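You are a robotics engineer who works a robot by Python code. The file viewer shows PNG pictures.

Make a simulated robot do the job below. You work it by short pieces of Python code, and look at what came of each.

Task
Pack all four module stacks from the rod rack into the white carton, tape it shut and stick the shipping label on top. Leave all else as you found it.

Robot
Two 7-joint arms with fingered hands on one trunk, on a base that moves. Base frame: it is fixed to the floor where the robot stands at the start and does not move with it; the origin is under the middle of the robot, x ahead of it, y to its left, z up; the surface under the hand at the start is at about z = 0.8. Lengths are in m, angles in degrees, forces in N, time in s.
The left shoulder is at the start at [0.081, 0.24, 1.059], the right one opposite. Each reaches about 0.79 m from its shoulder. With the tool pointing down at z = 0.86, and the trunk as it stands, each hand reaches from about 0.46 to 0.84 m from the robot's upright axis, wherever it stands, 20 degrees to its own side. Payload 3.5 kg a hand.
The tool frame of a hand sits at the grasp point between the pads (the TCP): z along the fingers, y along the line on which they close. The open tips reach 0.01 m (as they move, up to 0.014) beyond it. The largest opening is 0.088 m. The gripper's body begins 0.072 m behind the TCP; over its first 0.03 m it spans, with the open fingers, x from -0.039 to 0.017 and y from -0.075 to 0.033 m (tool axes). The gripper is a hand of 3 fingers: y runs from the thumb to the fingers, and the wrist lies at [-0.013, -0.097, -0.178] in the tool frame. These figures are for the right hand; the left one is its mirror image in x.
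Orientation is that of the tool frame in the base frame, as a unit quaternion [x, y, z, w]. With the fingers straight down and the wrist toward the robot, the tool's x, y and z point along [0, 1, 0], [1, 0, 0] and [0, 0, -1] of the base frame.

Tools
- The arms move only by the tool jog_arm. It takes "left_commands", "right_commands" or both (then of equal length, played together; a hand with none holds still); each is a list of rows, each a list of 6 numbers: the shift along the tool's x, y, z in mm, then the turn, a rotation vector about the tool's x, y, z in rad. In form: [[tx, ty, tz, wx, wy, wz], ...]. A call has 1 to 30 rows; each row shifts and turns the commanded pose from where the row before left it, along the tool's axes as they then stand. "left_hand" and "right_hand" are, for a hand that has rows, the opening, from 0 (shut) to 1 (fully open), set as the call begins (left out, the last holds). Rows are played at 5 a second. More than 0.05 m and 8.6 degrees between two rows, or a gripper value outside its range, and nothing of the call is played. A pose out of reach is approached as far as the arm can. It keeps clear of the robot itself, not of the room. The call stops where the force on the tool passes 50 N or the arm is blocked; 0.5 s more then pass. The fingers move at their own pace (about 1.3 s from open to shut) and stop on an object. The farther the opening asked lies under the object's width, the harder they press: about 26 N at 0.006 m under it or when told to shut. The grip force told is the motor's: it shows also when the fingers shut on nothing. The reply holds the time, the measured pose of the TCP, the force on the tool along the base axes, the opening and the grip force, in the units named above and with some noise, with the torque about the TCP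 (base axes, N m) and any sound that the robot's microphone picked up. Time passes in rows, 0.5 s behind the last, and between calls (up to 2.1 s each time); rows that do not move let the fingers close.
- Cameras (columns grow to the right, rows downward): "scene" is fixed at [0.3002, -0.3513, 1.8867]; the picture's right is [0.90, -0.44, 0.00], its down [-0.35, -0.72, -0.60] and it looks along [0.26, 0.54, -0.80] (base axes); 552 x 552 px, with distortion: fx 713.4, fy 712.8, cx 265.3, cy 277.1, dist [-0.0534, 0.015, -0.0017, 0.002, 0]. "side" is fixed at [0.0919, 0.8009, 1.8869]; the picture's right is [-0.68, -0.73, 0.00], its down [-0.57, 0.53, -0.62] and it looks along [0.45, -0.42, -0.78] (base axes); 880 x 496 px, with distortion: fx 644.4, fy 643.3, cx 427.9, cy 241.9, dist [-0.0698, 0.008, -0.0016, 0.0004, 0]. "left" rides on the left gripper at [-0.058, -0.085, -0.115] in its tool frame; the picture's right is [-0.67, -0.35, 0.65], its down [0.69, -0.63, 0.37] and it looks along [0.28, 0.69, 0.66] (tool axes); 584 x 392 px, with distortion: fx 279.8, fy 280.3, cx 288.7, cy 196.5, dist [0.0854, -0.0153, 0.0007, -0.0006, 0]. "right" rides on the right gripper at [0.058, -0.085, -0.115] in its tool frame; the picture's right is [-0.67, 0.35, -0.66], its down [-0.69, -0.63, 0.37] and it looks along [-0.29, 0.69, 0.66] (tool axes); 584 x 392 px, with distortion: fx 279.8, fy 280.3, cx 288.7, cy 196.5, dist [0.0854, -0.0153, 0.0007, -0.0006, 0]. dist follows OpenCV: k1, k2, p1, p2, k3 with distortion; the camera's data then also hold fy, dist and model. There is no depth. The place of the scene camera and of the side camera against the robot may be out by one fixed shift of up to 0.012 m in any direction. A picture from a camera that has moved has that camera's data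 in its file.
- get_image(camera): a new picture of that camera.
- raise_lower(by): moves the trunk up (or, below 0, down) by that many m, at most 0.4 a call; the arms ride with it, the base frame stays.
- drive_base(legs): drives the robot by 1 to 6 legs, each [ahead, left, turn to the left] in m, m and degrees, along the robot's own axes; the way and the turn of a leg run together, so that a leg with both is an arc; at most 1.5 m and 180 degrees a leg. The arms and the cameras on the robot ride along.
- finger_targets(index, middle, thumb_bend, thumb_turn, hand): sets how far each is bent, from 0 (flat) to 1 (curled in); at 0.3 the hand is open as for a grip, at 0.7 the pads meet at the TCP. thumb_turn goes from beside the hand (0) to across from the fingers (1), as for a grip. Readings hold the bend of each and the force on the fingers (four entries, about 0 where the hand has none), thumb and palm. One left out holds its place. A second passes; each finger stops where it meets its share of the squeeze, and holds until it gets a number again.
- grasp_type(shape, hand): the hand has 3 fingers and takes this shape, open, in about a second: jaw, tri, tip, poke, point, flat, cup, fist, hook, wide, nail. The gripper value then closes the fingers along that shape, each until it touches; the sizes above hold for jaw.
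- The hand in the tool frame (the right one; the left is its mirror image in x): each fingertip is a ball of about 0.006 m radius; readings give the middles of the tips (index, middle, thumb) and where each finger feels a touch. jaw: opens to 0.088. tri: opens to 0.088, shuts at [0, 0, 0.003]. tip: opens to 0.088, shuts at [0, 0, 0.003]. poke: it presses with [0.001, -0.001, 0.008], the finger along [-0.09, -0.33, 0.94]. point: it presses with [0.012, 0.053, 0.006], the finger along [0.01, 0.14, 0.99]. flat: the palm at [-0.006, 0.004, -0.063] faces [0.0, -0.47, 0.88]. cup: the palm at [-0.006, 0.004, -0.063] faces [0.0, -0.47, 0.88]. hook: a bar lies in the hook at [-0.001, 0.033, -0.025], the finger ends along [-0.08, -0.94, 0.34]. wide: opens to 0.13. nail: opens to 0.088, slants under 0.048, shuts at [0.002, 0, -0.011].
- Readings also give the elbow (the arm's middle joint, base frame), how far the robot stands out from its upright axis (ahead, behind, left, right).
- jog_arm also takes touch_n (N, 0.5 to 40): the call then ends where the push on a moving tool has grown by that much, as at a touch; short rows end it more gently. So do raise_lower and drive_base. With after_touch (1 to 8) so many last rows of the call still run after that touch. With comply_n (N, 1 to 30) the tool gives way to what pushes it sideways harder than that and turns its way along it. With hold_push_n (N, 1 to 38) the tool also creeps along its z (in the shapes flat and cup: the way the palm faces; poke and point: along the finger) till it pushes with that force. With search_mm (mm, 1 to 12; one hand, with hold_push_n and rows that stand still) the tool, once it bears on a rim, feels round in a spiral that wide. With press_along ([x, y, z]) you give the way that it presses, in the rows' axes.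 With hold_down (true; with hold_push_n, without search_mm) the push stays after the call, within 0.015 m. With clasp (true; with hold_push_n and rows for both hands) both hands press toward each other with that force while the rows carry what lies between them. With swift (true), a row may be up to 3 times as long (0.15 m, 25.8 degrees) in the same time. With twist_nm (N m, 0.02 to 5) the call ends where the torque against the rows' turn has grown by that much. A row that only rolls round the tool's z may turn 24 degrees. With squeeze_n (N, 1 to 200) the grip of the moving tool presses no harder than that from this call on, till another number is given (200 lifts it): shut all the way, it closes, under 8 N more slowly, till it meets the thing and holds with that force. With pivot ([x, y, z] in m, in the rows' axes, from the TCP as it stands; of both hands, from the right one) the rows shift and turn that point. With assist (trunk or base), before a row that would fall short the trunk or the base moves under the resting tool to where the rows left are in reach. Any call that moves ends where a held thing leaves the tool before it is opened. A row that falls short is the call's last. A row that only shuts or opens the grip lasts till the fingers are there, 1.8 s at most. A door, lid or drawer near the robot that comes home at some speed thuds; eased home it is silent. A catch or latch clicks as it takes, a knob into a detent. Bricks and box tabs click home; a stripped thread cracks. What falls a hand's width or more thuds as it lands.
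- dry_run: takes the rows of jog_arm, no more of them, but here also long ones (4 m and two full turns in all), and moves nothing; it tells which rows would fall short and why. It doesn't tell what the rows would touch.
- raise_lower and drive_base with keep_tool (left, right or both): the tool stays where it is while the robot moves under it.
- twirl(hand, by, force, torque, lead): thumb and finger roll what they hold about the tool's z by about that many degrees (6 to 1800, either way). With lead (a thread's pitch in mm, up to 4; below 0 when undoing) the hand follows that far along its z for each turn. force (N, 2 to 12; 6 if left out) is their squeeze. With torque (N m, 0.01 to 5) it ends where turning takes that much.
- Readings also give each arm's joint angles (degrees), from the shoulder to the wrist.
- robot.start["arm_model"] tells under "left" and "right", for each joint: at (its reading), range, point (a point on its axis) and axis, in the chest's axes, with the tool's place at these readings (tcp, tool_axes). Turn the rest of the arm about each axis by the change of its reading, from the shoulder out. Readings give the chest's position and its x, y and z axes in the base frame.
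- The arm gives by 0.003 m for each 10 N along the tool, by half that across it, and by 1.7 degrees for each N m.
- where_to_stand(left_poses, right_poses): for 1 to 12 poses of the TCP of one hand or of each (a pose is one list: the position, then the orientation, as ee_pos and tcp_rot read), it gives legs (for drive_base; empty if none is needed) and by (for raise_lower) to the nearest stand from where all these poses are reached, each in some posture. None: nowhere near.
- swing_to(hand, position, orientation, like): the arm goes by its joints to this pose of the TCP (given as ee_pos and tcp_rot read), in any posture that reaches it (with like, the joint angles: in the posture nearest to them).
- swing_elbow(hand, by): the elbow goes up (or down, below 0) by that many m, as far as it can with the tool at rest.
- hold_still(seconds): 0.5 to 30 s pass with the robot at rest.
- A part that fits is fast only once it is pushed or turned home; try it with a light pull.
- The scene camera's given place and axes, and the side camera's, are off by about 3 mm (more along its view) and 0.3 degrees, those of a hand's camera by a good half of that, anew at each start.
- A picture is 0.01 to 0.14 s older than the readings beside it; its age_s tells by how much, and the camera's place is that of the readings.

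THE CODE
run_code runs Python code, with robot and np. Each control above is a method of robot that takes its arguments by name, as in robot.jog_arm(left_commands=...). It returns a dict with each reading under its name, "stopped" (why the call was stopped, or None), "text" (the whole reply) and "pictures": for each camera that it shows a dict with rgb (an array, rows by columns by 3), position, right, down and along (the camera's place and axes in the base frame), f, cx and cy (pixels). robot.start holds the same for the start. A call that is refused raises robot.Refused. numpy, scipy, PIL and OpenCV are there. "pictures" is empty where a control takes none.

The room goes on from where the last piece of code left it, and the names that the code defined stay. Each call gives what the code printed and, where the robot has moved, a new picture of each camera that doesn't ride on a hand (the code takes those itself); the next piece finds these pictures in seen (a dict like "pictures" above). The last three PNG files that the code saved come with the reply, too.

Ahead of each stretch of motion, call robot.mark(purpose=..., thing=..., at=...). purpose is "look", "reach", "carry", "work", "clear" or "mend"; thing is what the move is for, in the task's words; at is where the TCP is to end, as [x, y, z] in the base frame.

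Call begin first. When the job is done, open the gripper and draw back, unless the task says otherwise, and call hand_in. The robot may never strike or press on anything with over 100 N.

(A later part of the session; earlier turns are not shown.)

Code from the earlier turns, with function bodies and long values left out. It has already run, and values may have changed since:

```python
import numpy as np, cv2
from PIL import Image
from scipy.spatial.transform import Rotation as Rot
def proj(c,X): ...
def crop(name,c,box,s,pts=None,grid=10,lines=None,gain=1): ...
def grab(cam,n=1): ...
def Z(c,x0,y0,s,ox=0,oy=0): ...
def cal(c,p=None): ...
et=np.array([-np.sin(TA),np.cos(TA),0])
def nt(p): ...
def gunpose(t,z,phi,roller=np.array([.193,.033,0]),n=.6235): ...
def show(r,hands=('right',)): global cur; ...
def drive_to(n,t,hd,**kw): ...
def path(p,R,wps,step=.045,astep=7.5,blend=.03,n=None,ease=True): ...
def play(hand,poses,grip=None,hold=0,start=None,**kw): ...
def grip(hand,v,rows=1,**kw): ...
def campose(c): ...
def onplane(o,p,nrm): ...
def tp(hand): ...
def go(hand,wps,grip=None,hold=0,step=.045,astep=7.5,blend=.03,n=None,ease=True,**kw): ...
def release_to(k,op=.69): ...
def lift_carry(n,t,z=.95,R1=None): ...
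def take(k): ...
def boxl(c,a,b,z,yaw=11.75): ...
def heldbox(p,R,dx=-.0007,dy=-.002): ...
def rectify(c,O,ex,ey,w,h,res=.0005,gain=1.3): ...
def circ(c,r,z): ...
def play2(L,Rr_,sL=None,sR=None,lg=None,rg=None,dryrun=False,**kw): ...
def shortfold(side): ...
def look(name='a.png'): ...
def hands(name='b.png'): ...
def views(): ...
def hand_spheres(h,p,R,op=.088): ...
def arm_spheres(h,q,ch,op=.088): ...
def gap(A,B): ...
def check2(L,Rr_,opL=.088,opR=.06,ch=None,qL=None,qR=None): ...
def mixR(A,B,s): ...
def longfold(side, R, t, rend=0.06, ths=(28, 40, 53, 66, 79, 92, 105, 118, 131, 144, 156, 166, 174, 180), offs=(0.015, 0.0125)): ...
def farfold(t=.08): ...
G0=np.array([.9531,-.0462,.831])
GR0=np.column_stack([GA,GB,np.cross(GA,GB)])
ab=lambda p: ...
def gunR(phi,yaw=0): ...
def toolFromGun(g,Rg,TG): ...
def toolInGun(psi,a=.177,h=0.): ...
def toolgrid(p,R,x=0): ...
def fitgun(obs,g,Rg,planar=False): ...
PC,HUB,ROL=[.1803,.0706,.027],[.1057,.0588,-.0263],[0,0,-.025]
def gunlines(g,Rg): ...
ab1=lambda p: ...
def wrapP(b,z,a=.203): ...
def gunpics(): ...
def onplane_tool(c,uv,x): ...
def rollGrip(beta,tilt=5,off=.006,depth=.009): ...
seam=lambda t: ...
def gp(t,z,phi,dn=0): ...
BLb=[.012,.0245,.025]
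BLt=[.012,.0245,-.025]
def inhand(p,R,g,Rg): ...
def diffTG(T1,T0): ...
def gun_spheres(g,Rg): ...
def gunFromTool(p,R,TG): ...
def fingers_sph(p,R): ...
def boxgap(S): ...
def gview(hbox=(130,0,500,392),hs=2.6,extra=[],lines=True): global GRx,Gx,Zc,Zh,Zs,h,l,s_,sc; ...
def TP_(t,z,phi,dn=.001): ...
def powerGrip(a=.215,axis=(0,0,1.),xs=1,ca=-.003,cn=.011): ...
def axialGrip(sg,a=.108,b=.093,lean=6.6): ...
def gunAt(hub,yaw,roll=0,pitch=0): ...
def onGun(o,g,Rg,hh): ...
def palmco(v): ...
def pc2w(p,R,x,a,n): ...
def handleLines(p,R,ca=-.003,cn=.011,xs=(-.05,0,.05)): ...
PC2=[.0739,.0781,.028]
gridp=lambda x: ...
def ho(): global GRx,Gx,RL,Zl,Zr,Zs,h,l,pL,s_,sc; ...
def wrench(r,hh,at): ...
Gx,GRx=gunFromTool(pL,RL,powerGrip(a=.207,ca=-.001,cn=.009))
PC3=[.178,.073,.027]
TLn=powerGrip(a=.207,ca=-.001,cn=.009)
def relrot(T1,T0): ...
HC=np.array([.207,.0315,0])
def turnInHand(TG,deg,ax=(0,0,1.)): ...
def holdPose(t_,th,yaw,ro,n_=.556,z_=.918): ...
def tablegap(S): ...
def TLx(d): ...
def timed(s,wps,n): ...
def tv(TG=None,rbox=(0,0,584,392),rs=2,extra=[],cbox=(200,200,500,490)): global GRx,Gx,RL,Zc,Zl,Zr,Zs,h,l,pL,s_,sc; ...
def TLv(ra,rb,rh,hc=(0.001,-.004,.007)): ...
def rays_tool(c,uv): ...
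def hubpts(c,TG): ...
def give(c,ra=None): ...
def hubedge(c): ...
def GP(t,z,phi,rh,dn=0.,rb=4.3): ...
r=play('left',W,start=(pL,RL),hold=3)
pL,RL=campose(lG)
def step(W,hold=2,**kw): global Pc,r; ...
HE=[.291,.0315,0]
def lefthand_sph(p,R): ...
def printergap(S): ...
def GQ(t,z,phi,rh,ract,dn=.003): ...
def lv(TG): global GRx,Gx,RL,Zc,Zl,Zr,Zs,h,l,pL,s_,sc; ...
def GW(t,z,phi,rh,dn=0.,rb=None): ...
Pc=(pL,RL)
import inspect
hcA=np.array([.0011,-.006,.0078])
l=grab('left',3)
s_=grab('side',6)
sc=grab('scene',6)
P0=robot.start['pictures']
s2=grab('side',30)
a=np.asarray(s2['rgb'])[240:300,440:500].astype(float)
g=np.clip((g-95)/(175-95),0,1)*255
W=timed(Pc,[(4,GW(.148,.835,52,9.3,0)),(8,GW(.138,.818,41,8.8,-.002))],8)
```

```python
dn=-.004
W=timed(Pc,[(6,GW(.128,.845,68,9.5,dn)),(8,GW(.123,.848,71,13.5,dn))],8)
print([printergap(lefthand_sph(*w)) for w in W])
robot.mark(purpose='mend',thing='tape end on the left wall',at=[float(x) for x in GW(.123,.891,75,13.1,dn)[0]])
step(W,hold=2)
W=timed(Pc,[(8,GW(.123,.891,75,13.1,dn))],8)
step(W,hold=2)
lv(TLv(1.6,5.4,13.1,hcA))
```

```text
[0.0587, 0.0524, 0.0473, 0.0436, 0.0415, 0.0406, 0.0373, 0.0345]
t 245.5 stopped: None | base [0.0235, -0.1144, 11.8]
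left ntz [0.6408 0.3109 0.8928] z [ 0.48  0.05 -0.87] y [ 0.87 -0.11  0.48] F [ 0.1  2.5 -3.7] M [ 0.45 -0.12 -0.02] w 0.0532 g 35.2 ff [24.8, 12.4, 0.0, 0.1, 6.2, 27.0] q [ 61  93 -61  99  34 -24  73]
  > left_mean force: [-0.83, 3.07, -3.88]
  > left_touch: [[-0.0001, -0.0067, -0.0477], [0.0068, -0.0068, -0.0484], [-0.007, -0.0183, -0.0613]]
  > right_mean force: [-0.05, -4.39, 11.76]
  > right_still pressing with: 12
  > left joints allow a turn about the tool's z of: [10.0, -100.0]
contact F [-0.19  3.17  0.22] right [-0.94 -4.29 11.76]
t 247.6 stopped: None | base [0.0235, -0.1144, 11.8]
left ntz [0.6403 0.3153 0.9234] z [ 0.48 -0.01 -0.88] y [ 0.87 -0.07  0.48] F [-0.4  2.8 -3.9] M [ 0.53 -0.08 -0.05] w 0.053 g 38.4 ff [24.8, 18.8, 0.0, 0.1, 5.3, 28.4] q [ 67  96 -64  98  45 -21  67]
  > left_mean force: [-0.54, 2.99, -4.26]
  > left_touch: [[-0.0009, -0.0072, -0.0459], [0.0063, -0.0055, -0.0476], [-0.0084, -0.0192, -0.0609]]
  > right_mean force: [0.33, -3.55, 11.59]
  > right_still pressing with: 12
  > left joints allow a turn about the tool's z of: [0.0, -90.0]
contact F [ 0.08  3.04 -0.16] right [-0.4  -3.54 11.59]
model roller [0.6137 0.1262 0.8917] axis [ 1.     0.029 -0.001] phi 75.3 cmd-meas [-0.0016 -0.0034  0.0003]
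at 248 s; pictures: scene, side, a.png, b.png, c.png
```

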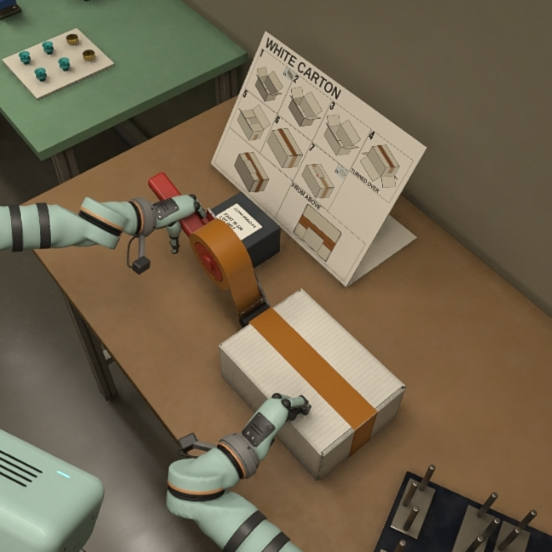

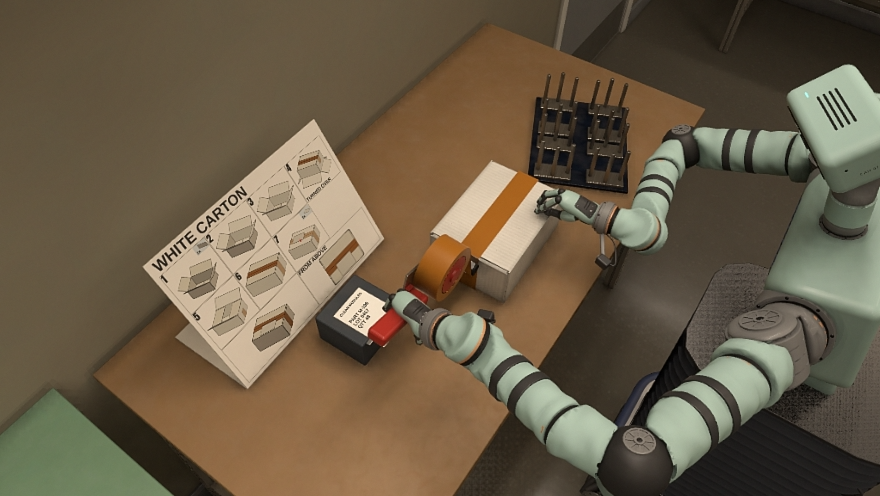

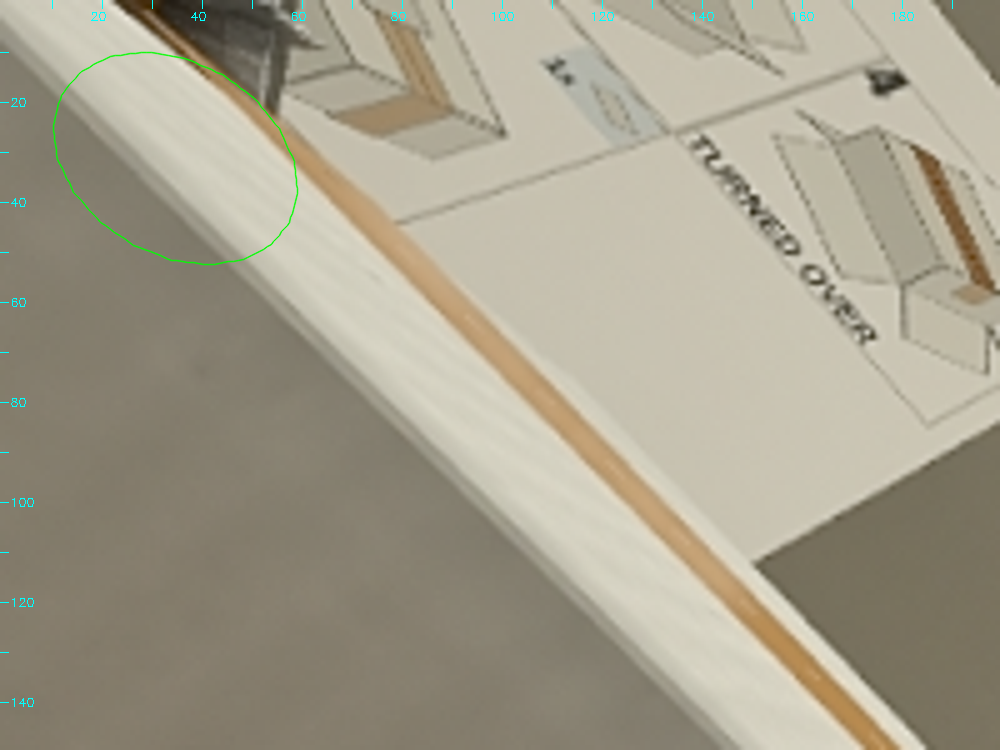

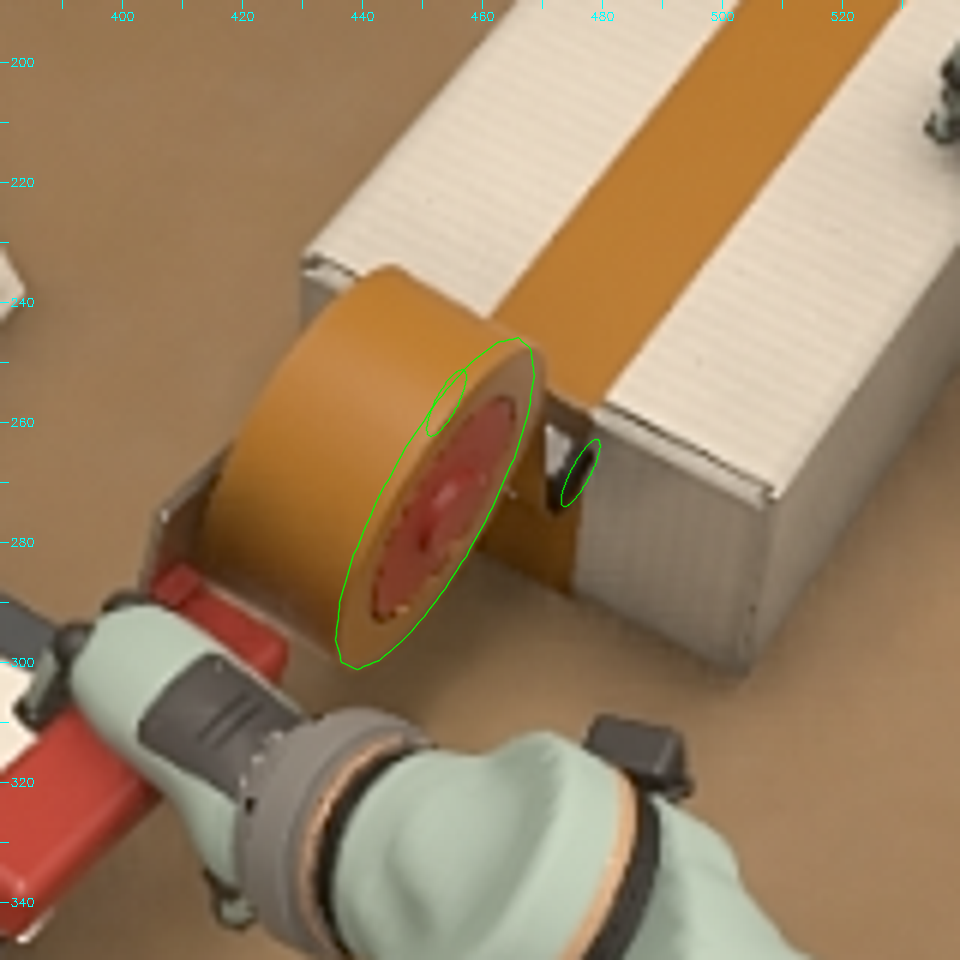

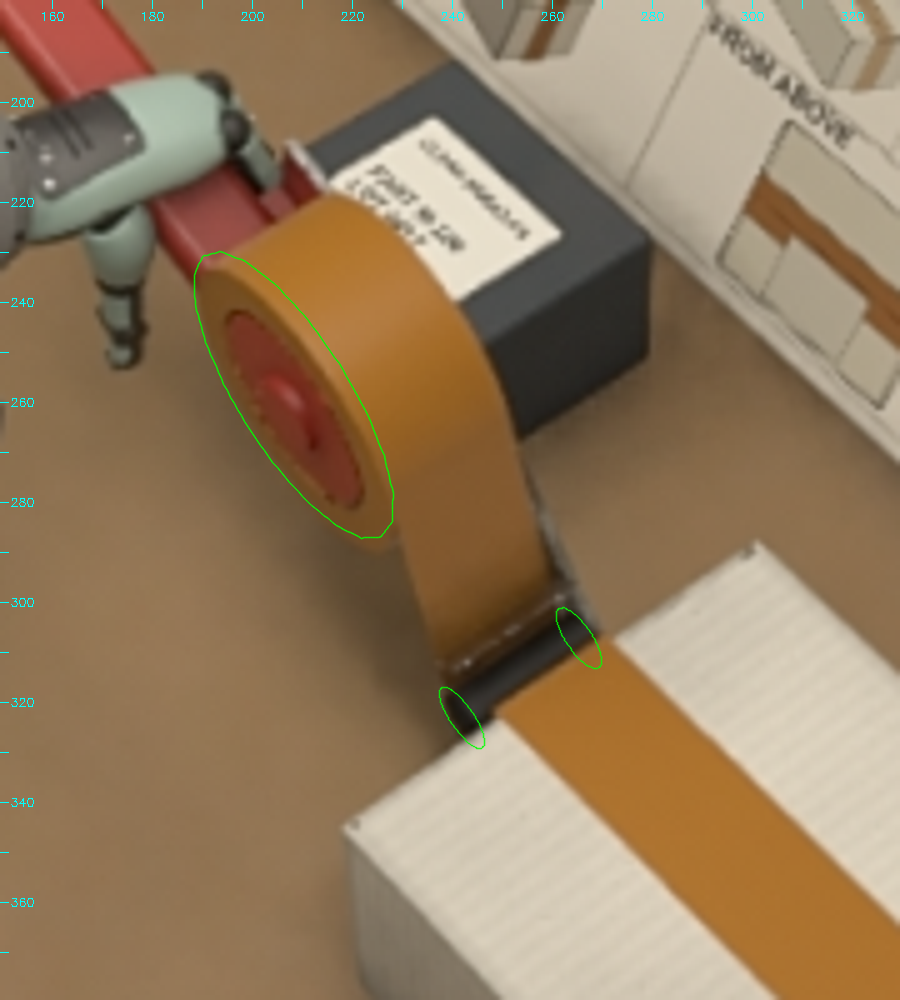

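```python
W=timed(Pc,[(3,GW(.120,.891,75,14.8,dn))],3)
robot.mark(purpose='mend',thing='tape end on the left wall',at=[float(x) for x in W[-1][0]])
step(W,hold=3)
lv(TLv(1.6,5.4,14.3,hcA))
crop('a.png',cal(l),(0,0,584,392),1.8,gain=1.3,grid=50,lines=gunlines(Gx,GRx))
```

```text
t 249.1 stopped: None | base [0.0235, -0.1144, 11.8]
left ntz [0.6403 0.3105 0.9236] z [ 0.48 -0.03 -0.88] y [ 0.87 -0.07  0.48] F [-0.5  5.1 -4.1] M [ 0.51 -0.07 -0.07] w 0.0515 g 40.1 ff [24.2, 17.6, 0.1, 0.1, 6.2, 33.5] q [ 67  96 -64  99  45 -20  67]
  > left_mean force: [-1.17, 5.5, -3.51]
  > left_touch: [[-0.0006, -0.0072, -0.0457], [0.0081, -0.0057, -0.0491], [-0.0063, -0.0187, -0.0612]]
  > right_mean force: [0.36, -4.02, 11.68]
  > right_still pressing with: 12
  > left joints allow a turn about the tool's z of: [0.0, -90.0]
  > heard: snap, rip
contact F [-0.03  5.62  0.59] right [-0.46 -4.01 11.68]
model roller [0.6139 0.1206 0.8922] axis [ 1.     0.026 -0.001] phi 75.4 cmd-meas [-0.0021 -0.0014  0.0003]
at 249 s; pictures: scene, side, b.png, c.png, a.png
```

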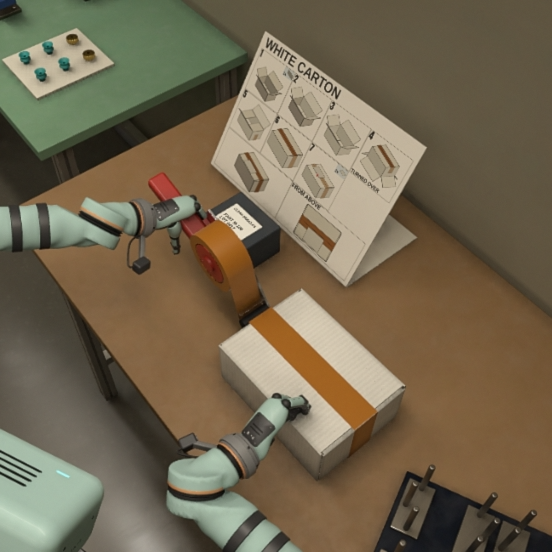

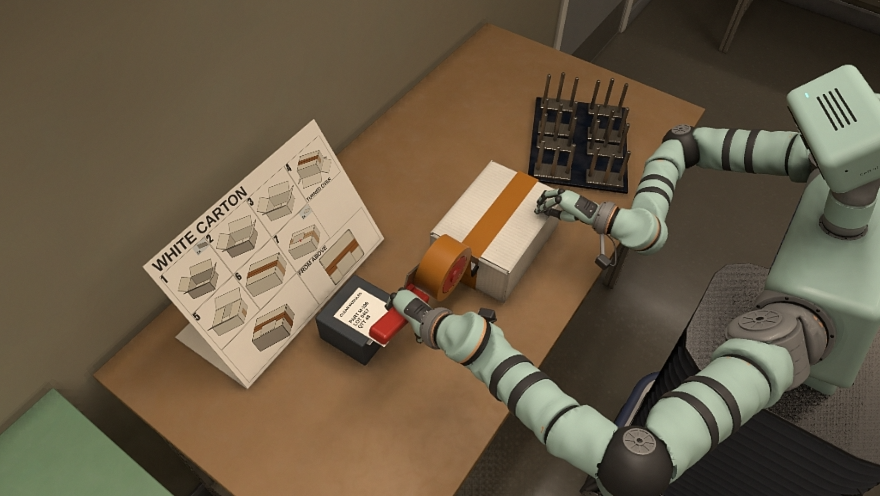

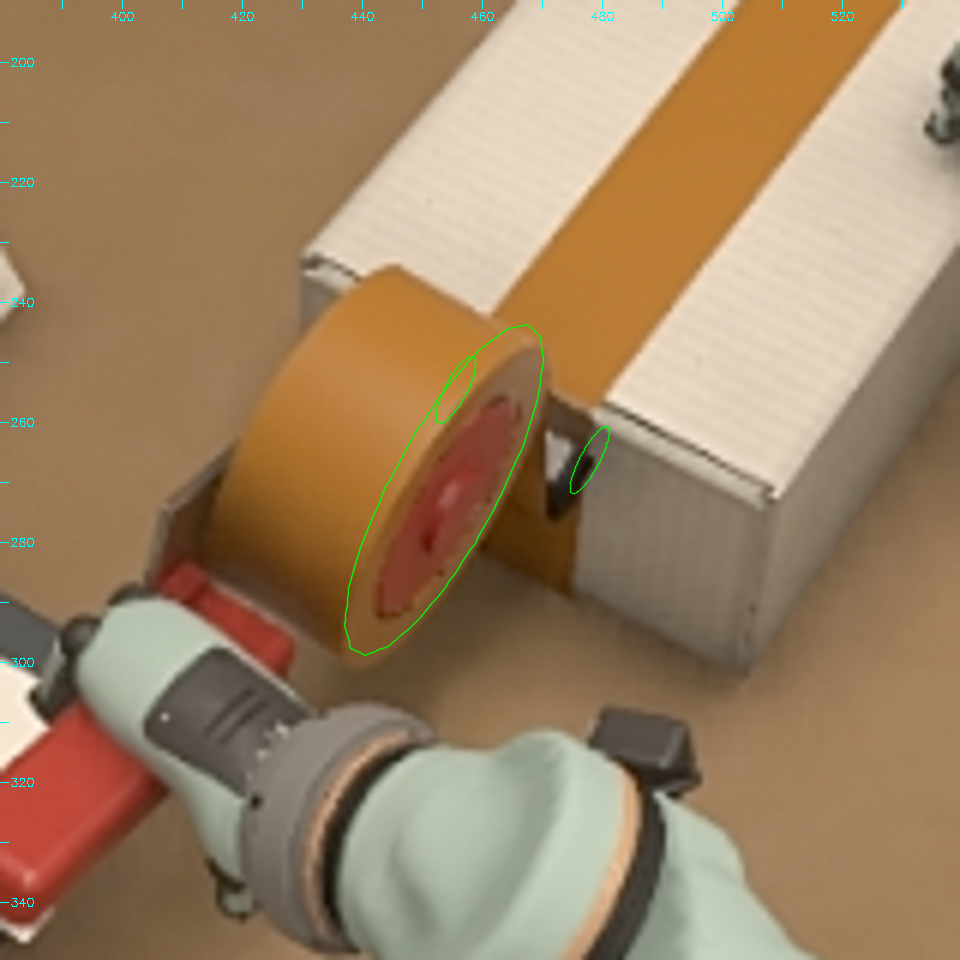

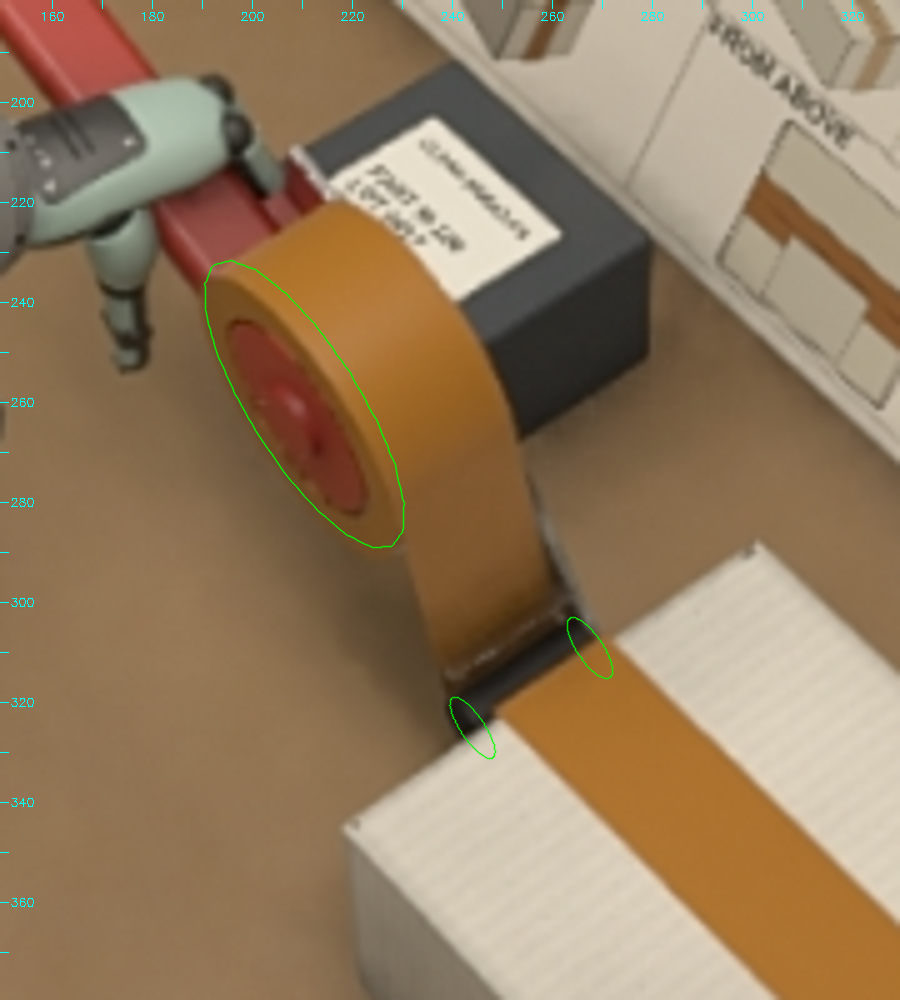

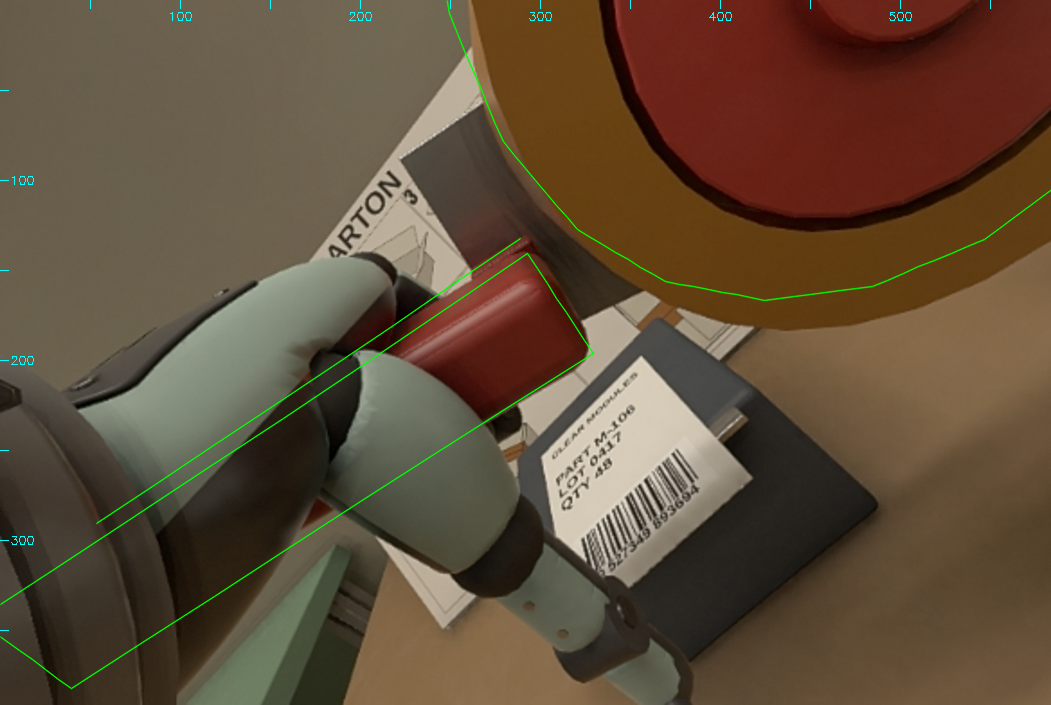

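```python
print(ROL,HUB,PC3,PC2,HE,BLt,BLb)
pts=[Gx+GRx@np.array(x) for x in (ROL,HUB,PC3,PC2,HE,BLt,BLb)]
crop('a.png',cal(l),(100,0,400,200),3.3,gain=1.3,grid=20,pts=pts)
crop('b.png',cal(s_),(360,220,500,360),7,gain=1.3,pts=pts);crop('c.png',cal(sc),(140,170,300,340),6,gain=1.2,pts=pts)
```

```text
[0, 0, -0.025] [0.1057, 0.0588, -0.0263] [0.178, 0.073, 0.027] [0.0739, 0.0781, 0.028] [0.291, 0.0315, 0] [0.012, 0.0245, -0.025] [0.012, 0.0245, 0.025]
at 249 s; pictures: a.png, b.png, c.png
```

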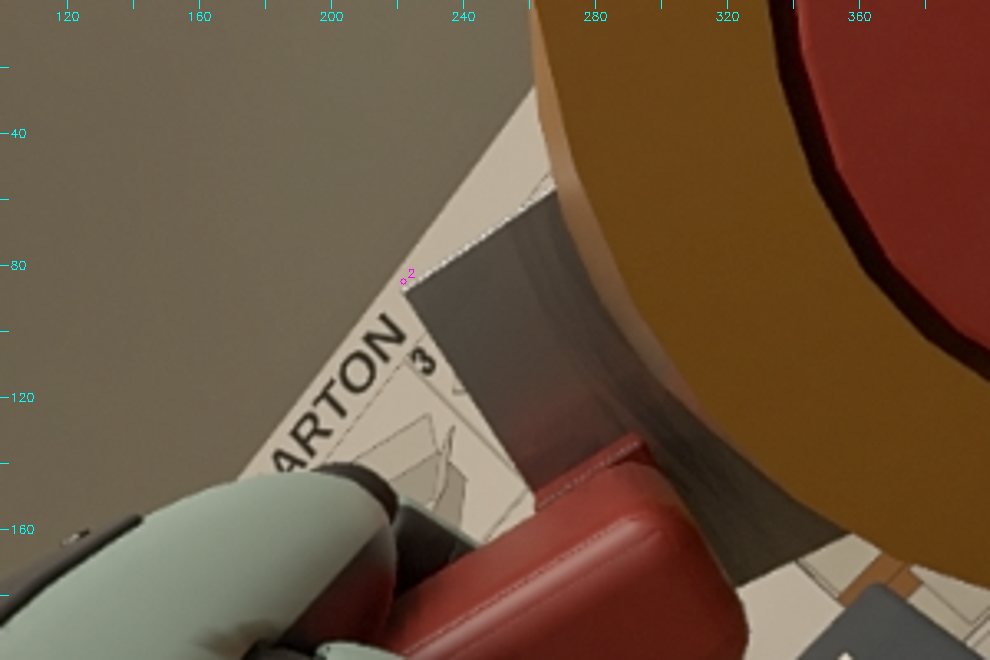

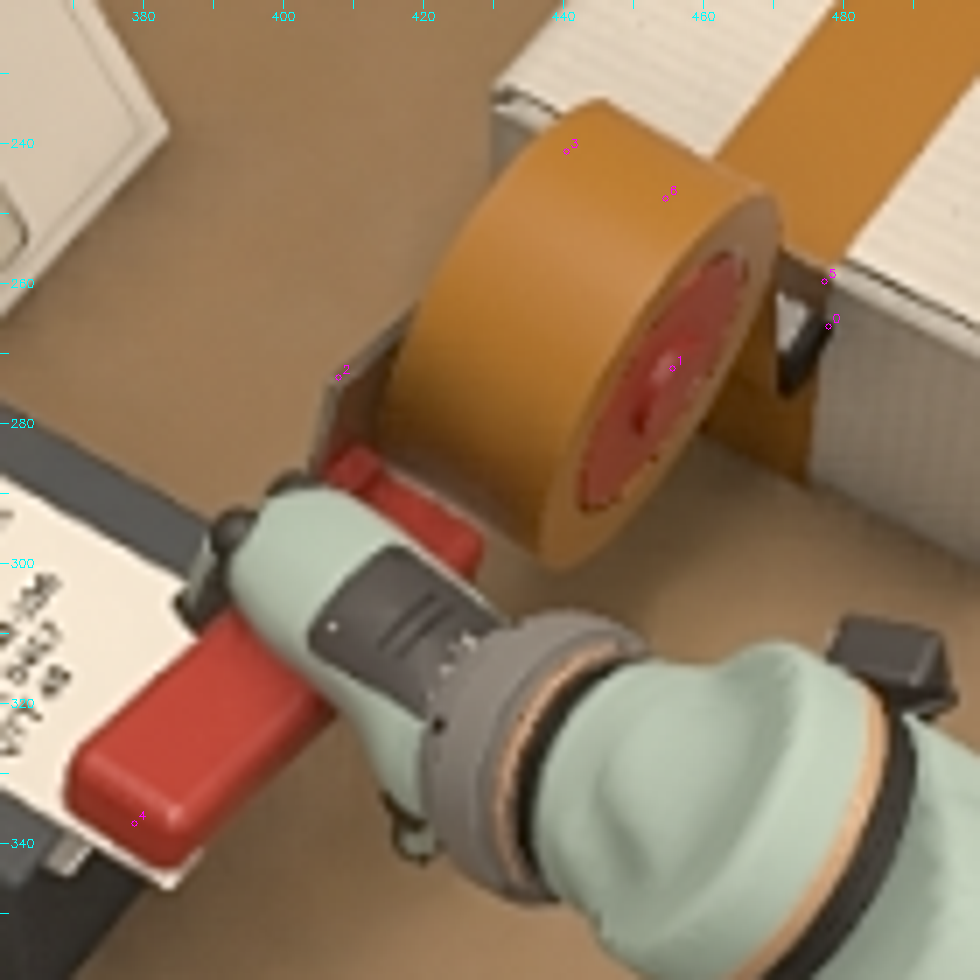

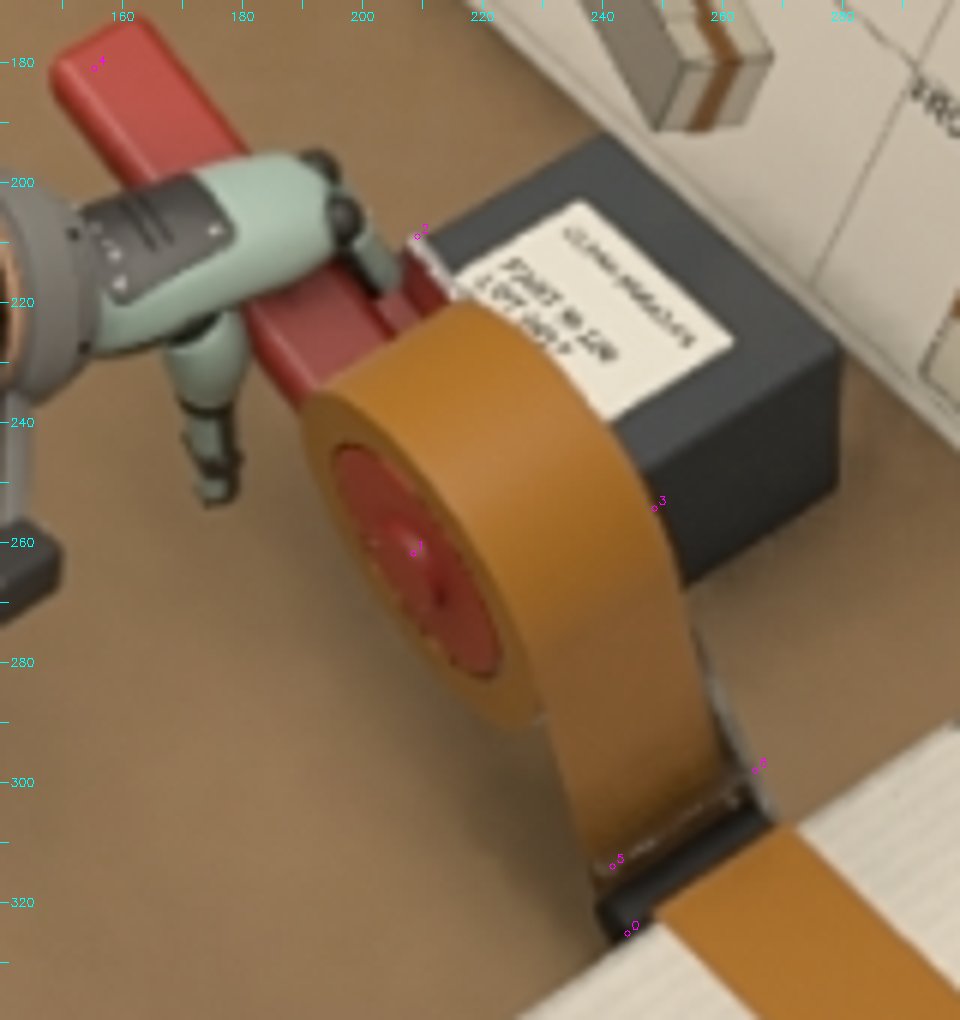

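```python
Za=Z(l,100,0,3.3);Zb=Z(s_,360,220,7);Zc=Z(sc,140,170,6)
obs=[(Za(403,290),PC3),(Zb(668,384),HUB),(Zb(330,387),PC3),(Zb(125,824),HE),(Zb(808,354),ROL),(Zb(815,298),BLt),(Zc(413,563),HUB),(Zc(413,240),PC3),(Zc(98,66),HE),(Zc(608,876),BLt),(Zc(742,786),BLb)]
GA,GRA=fitgun(obs,Gx,GRx);TLa=inhand(pL,RL,GA,GRA)
print('roller',nt(GA),'axis',nt(GRA[:,2]).round(3),'phi',np.degrees(np.arctan2(GRA[:,0]@et,GRA[2,0])).round(1),'rel',relrot(TLa,TLn))
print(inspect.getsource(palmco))
print(palmco(pL,RL,GA+GRA@HC) )
```

```text
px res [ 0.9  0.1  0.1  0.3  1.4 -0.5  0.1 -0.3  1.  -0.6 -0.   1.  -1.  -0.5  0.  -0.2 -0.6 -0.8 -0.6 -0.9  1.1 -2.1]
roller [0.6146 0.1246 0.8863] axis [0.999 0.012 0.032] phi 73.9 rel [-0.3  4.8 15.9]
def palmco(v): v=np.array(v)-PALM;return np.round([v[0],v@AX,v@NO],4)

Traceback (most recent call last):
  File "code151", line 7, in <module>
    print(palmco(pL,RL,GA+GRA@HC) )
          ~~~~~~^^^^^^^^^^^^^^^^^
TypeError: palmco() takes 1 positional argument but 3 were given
at 249 s; pictures: none, as the robot has not moved
```

```python
hcA=palmco(RL.T@(GA+GRA@HC-pL));print(hcA)
def GW(t,z,phi,rh,dn=0.,rb=None): return toolFromGun(*gp(t,z,phi,dn),TLv(0.,4.8+.15*(rh-15.9) if rb is None else rb,rh,hcA))
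W0=GW(.1246,.8863,73.9,15.9,-.002);print(nt(W0[0]-pL),np.degrees(Rot.from_matrix(W0[1]@RL.T).as_rotvec()).round(2))
dn=-.002
W=timed(Pc,[(2,GW(.126,.886,73,12.3,dn)),(9,GW(.126,.850,50,11.5,dn))],9)
print([printergap(lefthand_sph(*w)) for w in W])
robot.mark(purpose='work',thing='cut the tape',at=[float(x) for x in W[-1][0]])
step(W,hold=2)
if 'snap' not in str(r.get('heard')):
    W=timed(Pc,[(5,GW(.126,.848,37,11.2,dn))],5)
    robot.mark(purpose='work',thing='cut the tape',at=[float(x) for x in W[-1][0]])
    step(W,hold=2)
lv(TLv(0,4.2,11.3,hcA))
```

```text
[ 0.0029 -0.0055  0.0087]
[-0.0023  0.0005 -0.0008] [-0.37  1.49  1.02]
[0.0458, 0.0473, 0.0493, 0.0519, 0.0551, 0.0585, 0.0622, 0.0662, 0.0704]
t 251.4 stopped: None | base [0.0235, -0.1144, 11.8]
left ntz [0.6407 0.2845 0.9599] z [ 0.45  0.41 -0.79] y [ 0.89 -0.25  0.38] F [-0.4 -0.5 -4. ] M [ 0.46 -0.1   0.05] w 0.0521 g 33.3 ff [20.8, 17.3, 0.0, 0.1, 7.2, 22.1] q [ 80  92 -68 108  47 -55  62]
  > left_mean force: [0.14, 0.05, -3.63]
  > left_touch: [[-0.0013, -0.0065, -0.046], [0.0073, -0.0059, -0.049], [-0.0073, -0.019, -0.0613]]
  > right_mean force: [0.36, -2.77, 11.06]
  > right_still pressing with: 12
  > left joints allow a turn about the tool's z of: [260.0, -160.0]
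contact F [0.15 0.02 0.47] right [-0.21 -2.79 11.06]
t 252.9 stopped: None | base [0.0235, -0.1144, 11.8]
left ntz [0.6414 0.2561 0.9906] z [ 0.44  0.57 -0.69] y [ 0.89 -0.33  0.3 ] F [ 0.9  0.5 -3.3] M [ 0.41 -0.05 -0.04] w 0.0521 g 33.5 ff [20.9, 17.1, 0.1, 0.0, 7.3, 22.1] q [ 85  87 -68 112  49 -72  59]
  > left_mean force: [-0.5, 0.17, -3.47]
  > left_touch: [[-0.001, -0.0071, -0.0473], [0.0073, -0.0062, -0.0491], [-0.007, -0.0194, -0.0612]]
  > right_mean force: [0.28, -2.59, 11.49]
  > right_still pressing with: 12
  > left joints allow a turn about the tool's z of: [270.0, -90.0]
contact F [-0.46  0.27  0.63] right [-0.25 -2.59 11.49]
model roller [0.6149 0.1254 0.849 ] axis [ 1.     0.03  -0.002] phi 37.3 cmd-meas [-0.0011 -0.0002 -0.0001]
at 253 s; pictures: scene, side, a.png, b.png, c.png
```

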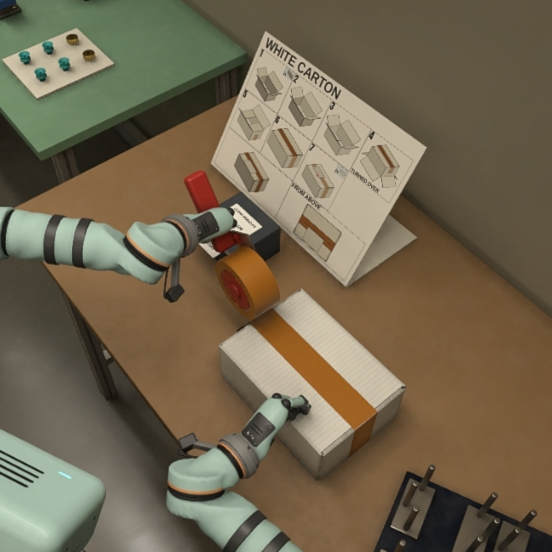

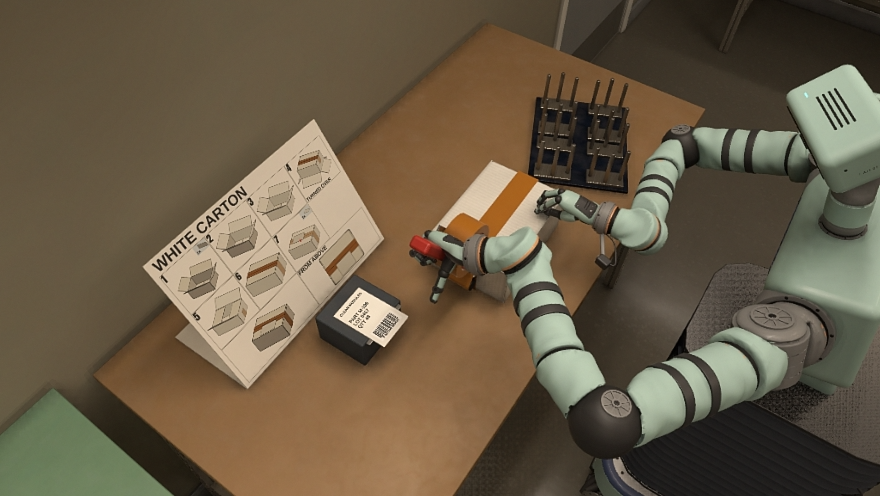

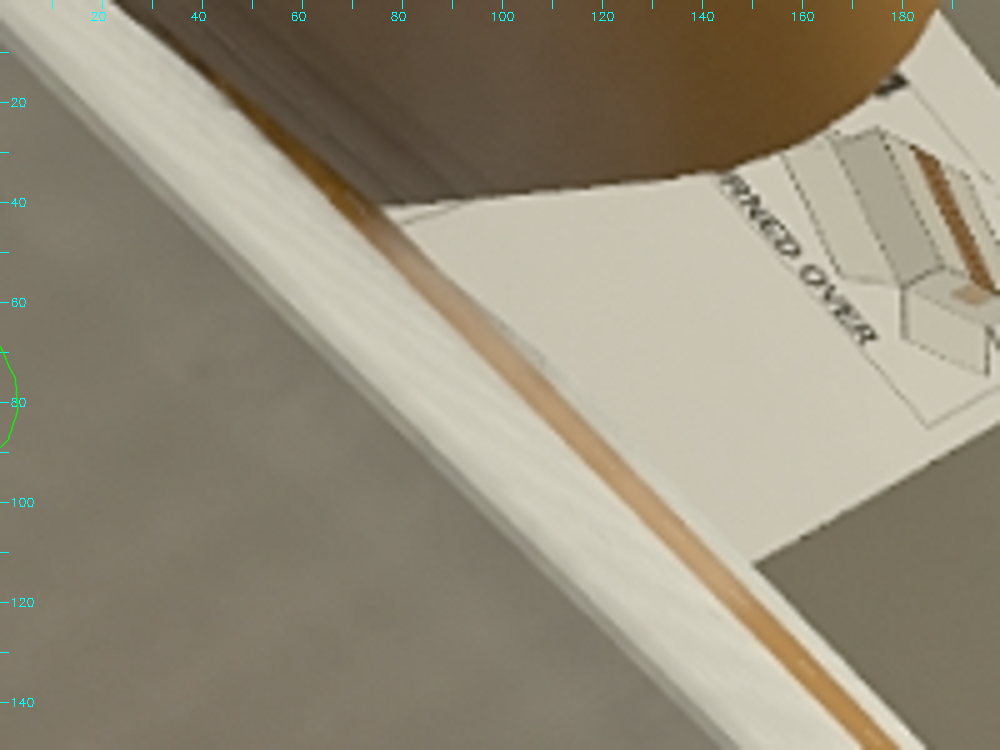

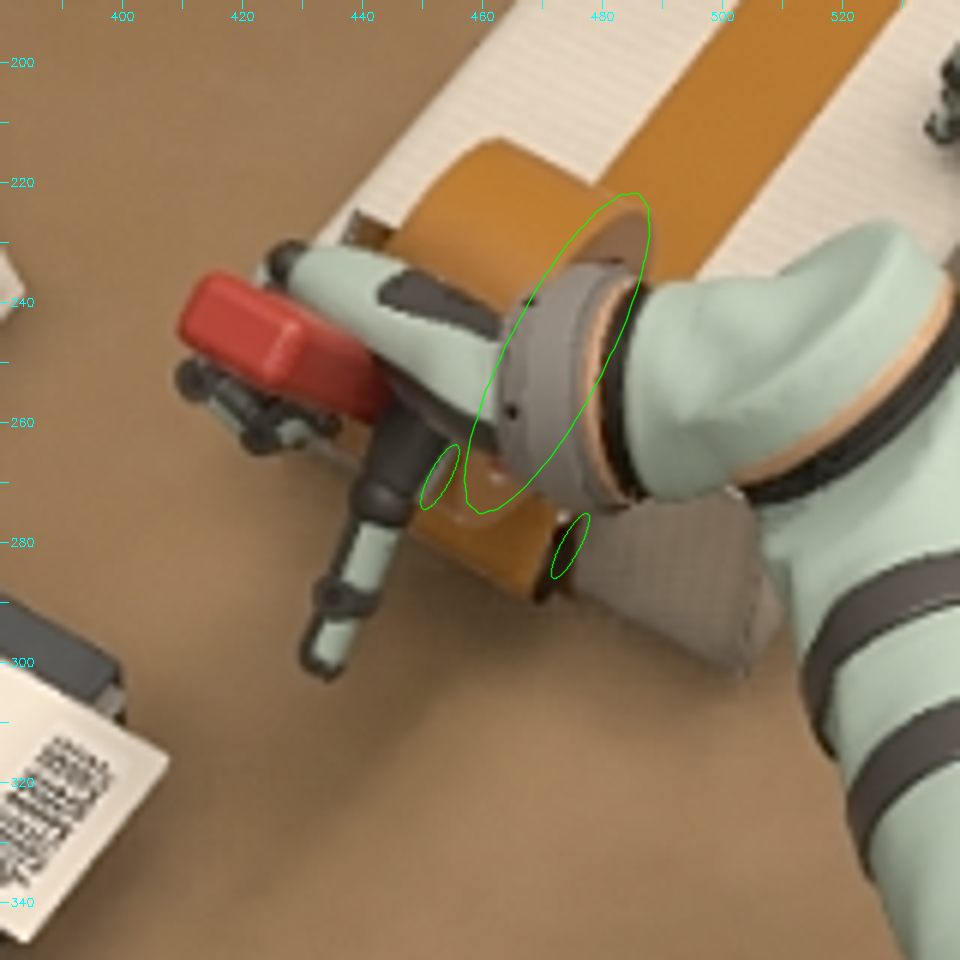

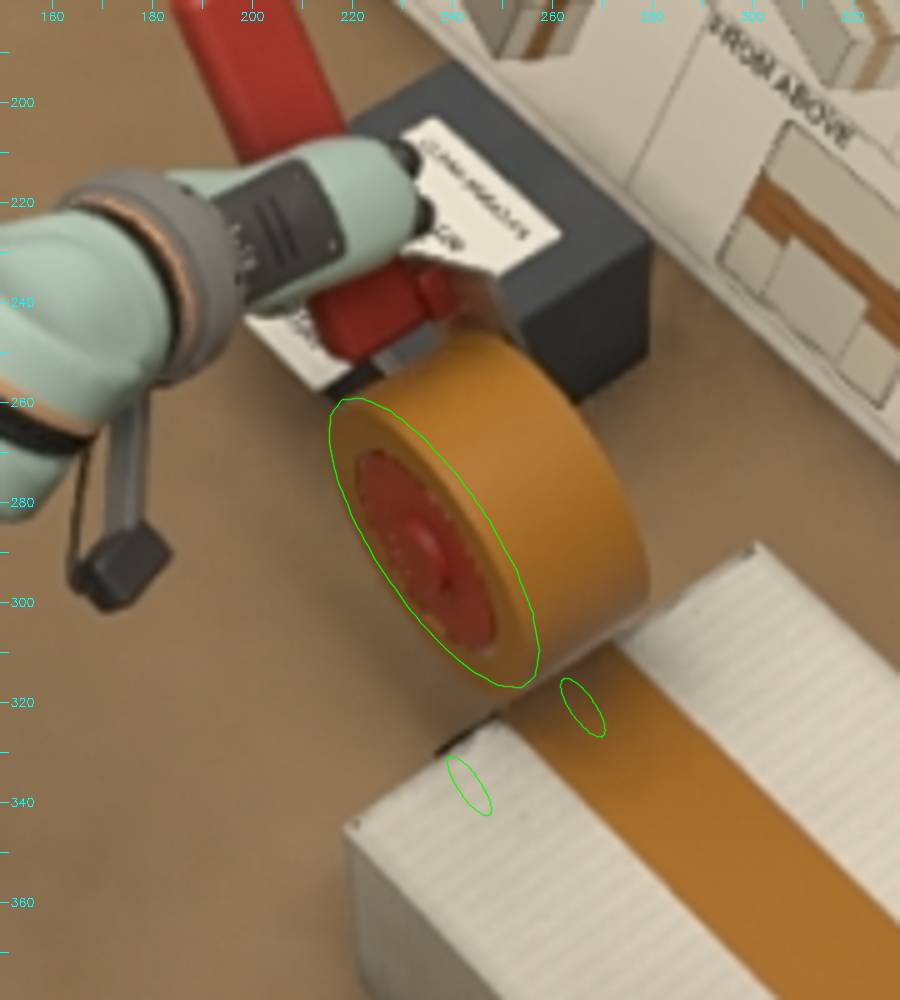

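```python
segs=[[(3,GW(.128,.835,38,11.2,-.002)),(6,GW(.165,.833,40,11.2,-.002))],[(4,GW(.215,.85,42,11.2,-.006))]]
for sg in segs:
    W=timed(Pc,sg,sg[-1][0])
    print([printergap(gun_spheres(*gunFromTool(*w,TLv(0,4.2,11.3,hcA)))) for w in W])
    robot.mark(purpose='work',thing='cut the tape',at=[float(x) for x in W[-1][0]])
    step(W,hold=0)
    if 'snap' in str(r.get('heard')): break
lv(TLv(0,4.2,11.3,hcA))
```

```text
[0.082, 0.078, 0.0719, 0.0631, 0.0526, 0.0428]
t 254.6 stopped: None | base [0.0236, -0.1144, 11.8]
left ntz [0.6405 0.3012 0.9674] z [ 0.44  0.54 -0.71] y [ 0.89 -0.31  0.32] F [-0.5 -0.3 -3.6] M [ 0.41 -0.09 -0.01] w 0.0521 g 32.6 ff [20.7, 17.0, 0.0, 0.1, 7.1, 21.5] q [ 80  91 -68 108  44 -60  57]
  > left_touch: [[-0.0012, -0.0063, -0.0462], [0.0072, -0.006, -0.0491], [-0.0071, -0.019, -0.0601]]
  > right_still pressing with: 12
  > left joints allow a turn about the tool's z of: [260.0, -160.0]
contact F [-0.47 -0.31  0.5 ] right [-0.54 -2.13 11.7 ]
[0.0388, 0.0336, 0.0232, 0.0148]
t 256.0 stopped: None | base [0.0235, -0.1144, 11.8]
left ntz [0.6349 0.3571 0.9812] z [ 0.45  0.52 -0.73] y [ 0.89 -0.31  0.33] F [-0.4  0.6 -4. ] M [ 0.42 -0.12 -0.04] w 0.0521 g 33.0 ff [20.7, 16.9, 0.0, 0.1, 7.1, 21.7] q [ 78  98 -67 104  47 -46  48]
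  > left_touch: [[-0.0013, -0.007, -0.0465], [0.0063, -0.0056, -0.0494], [-0.0073, -0.0199, -0.061]]
  > right_still pressing with: 12
  > left joints allow a turn about the tool's z of: [250.0, -170.0]
  > heard: snap
contact F [-0.39  0.59  0.1 ] right [-0.88 -2.27 11.4 ]
model roller [0.6082 0.2167 0.8509] axis [0.999 0.032 0.   ] phi 41.8 cmd-meas [-0.0007 -0.0013 -0.0012]
at 256 s; pictures: scene, side, a.png, b.png, c.png
```

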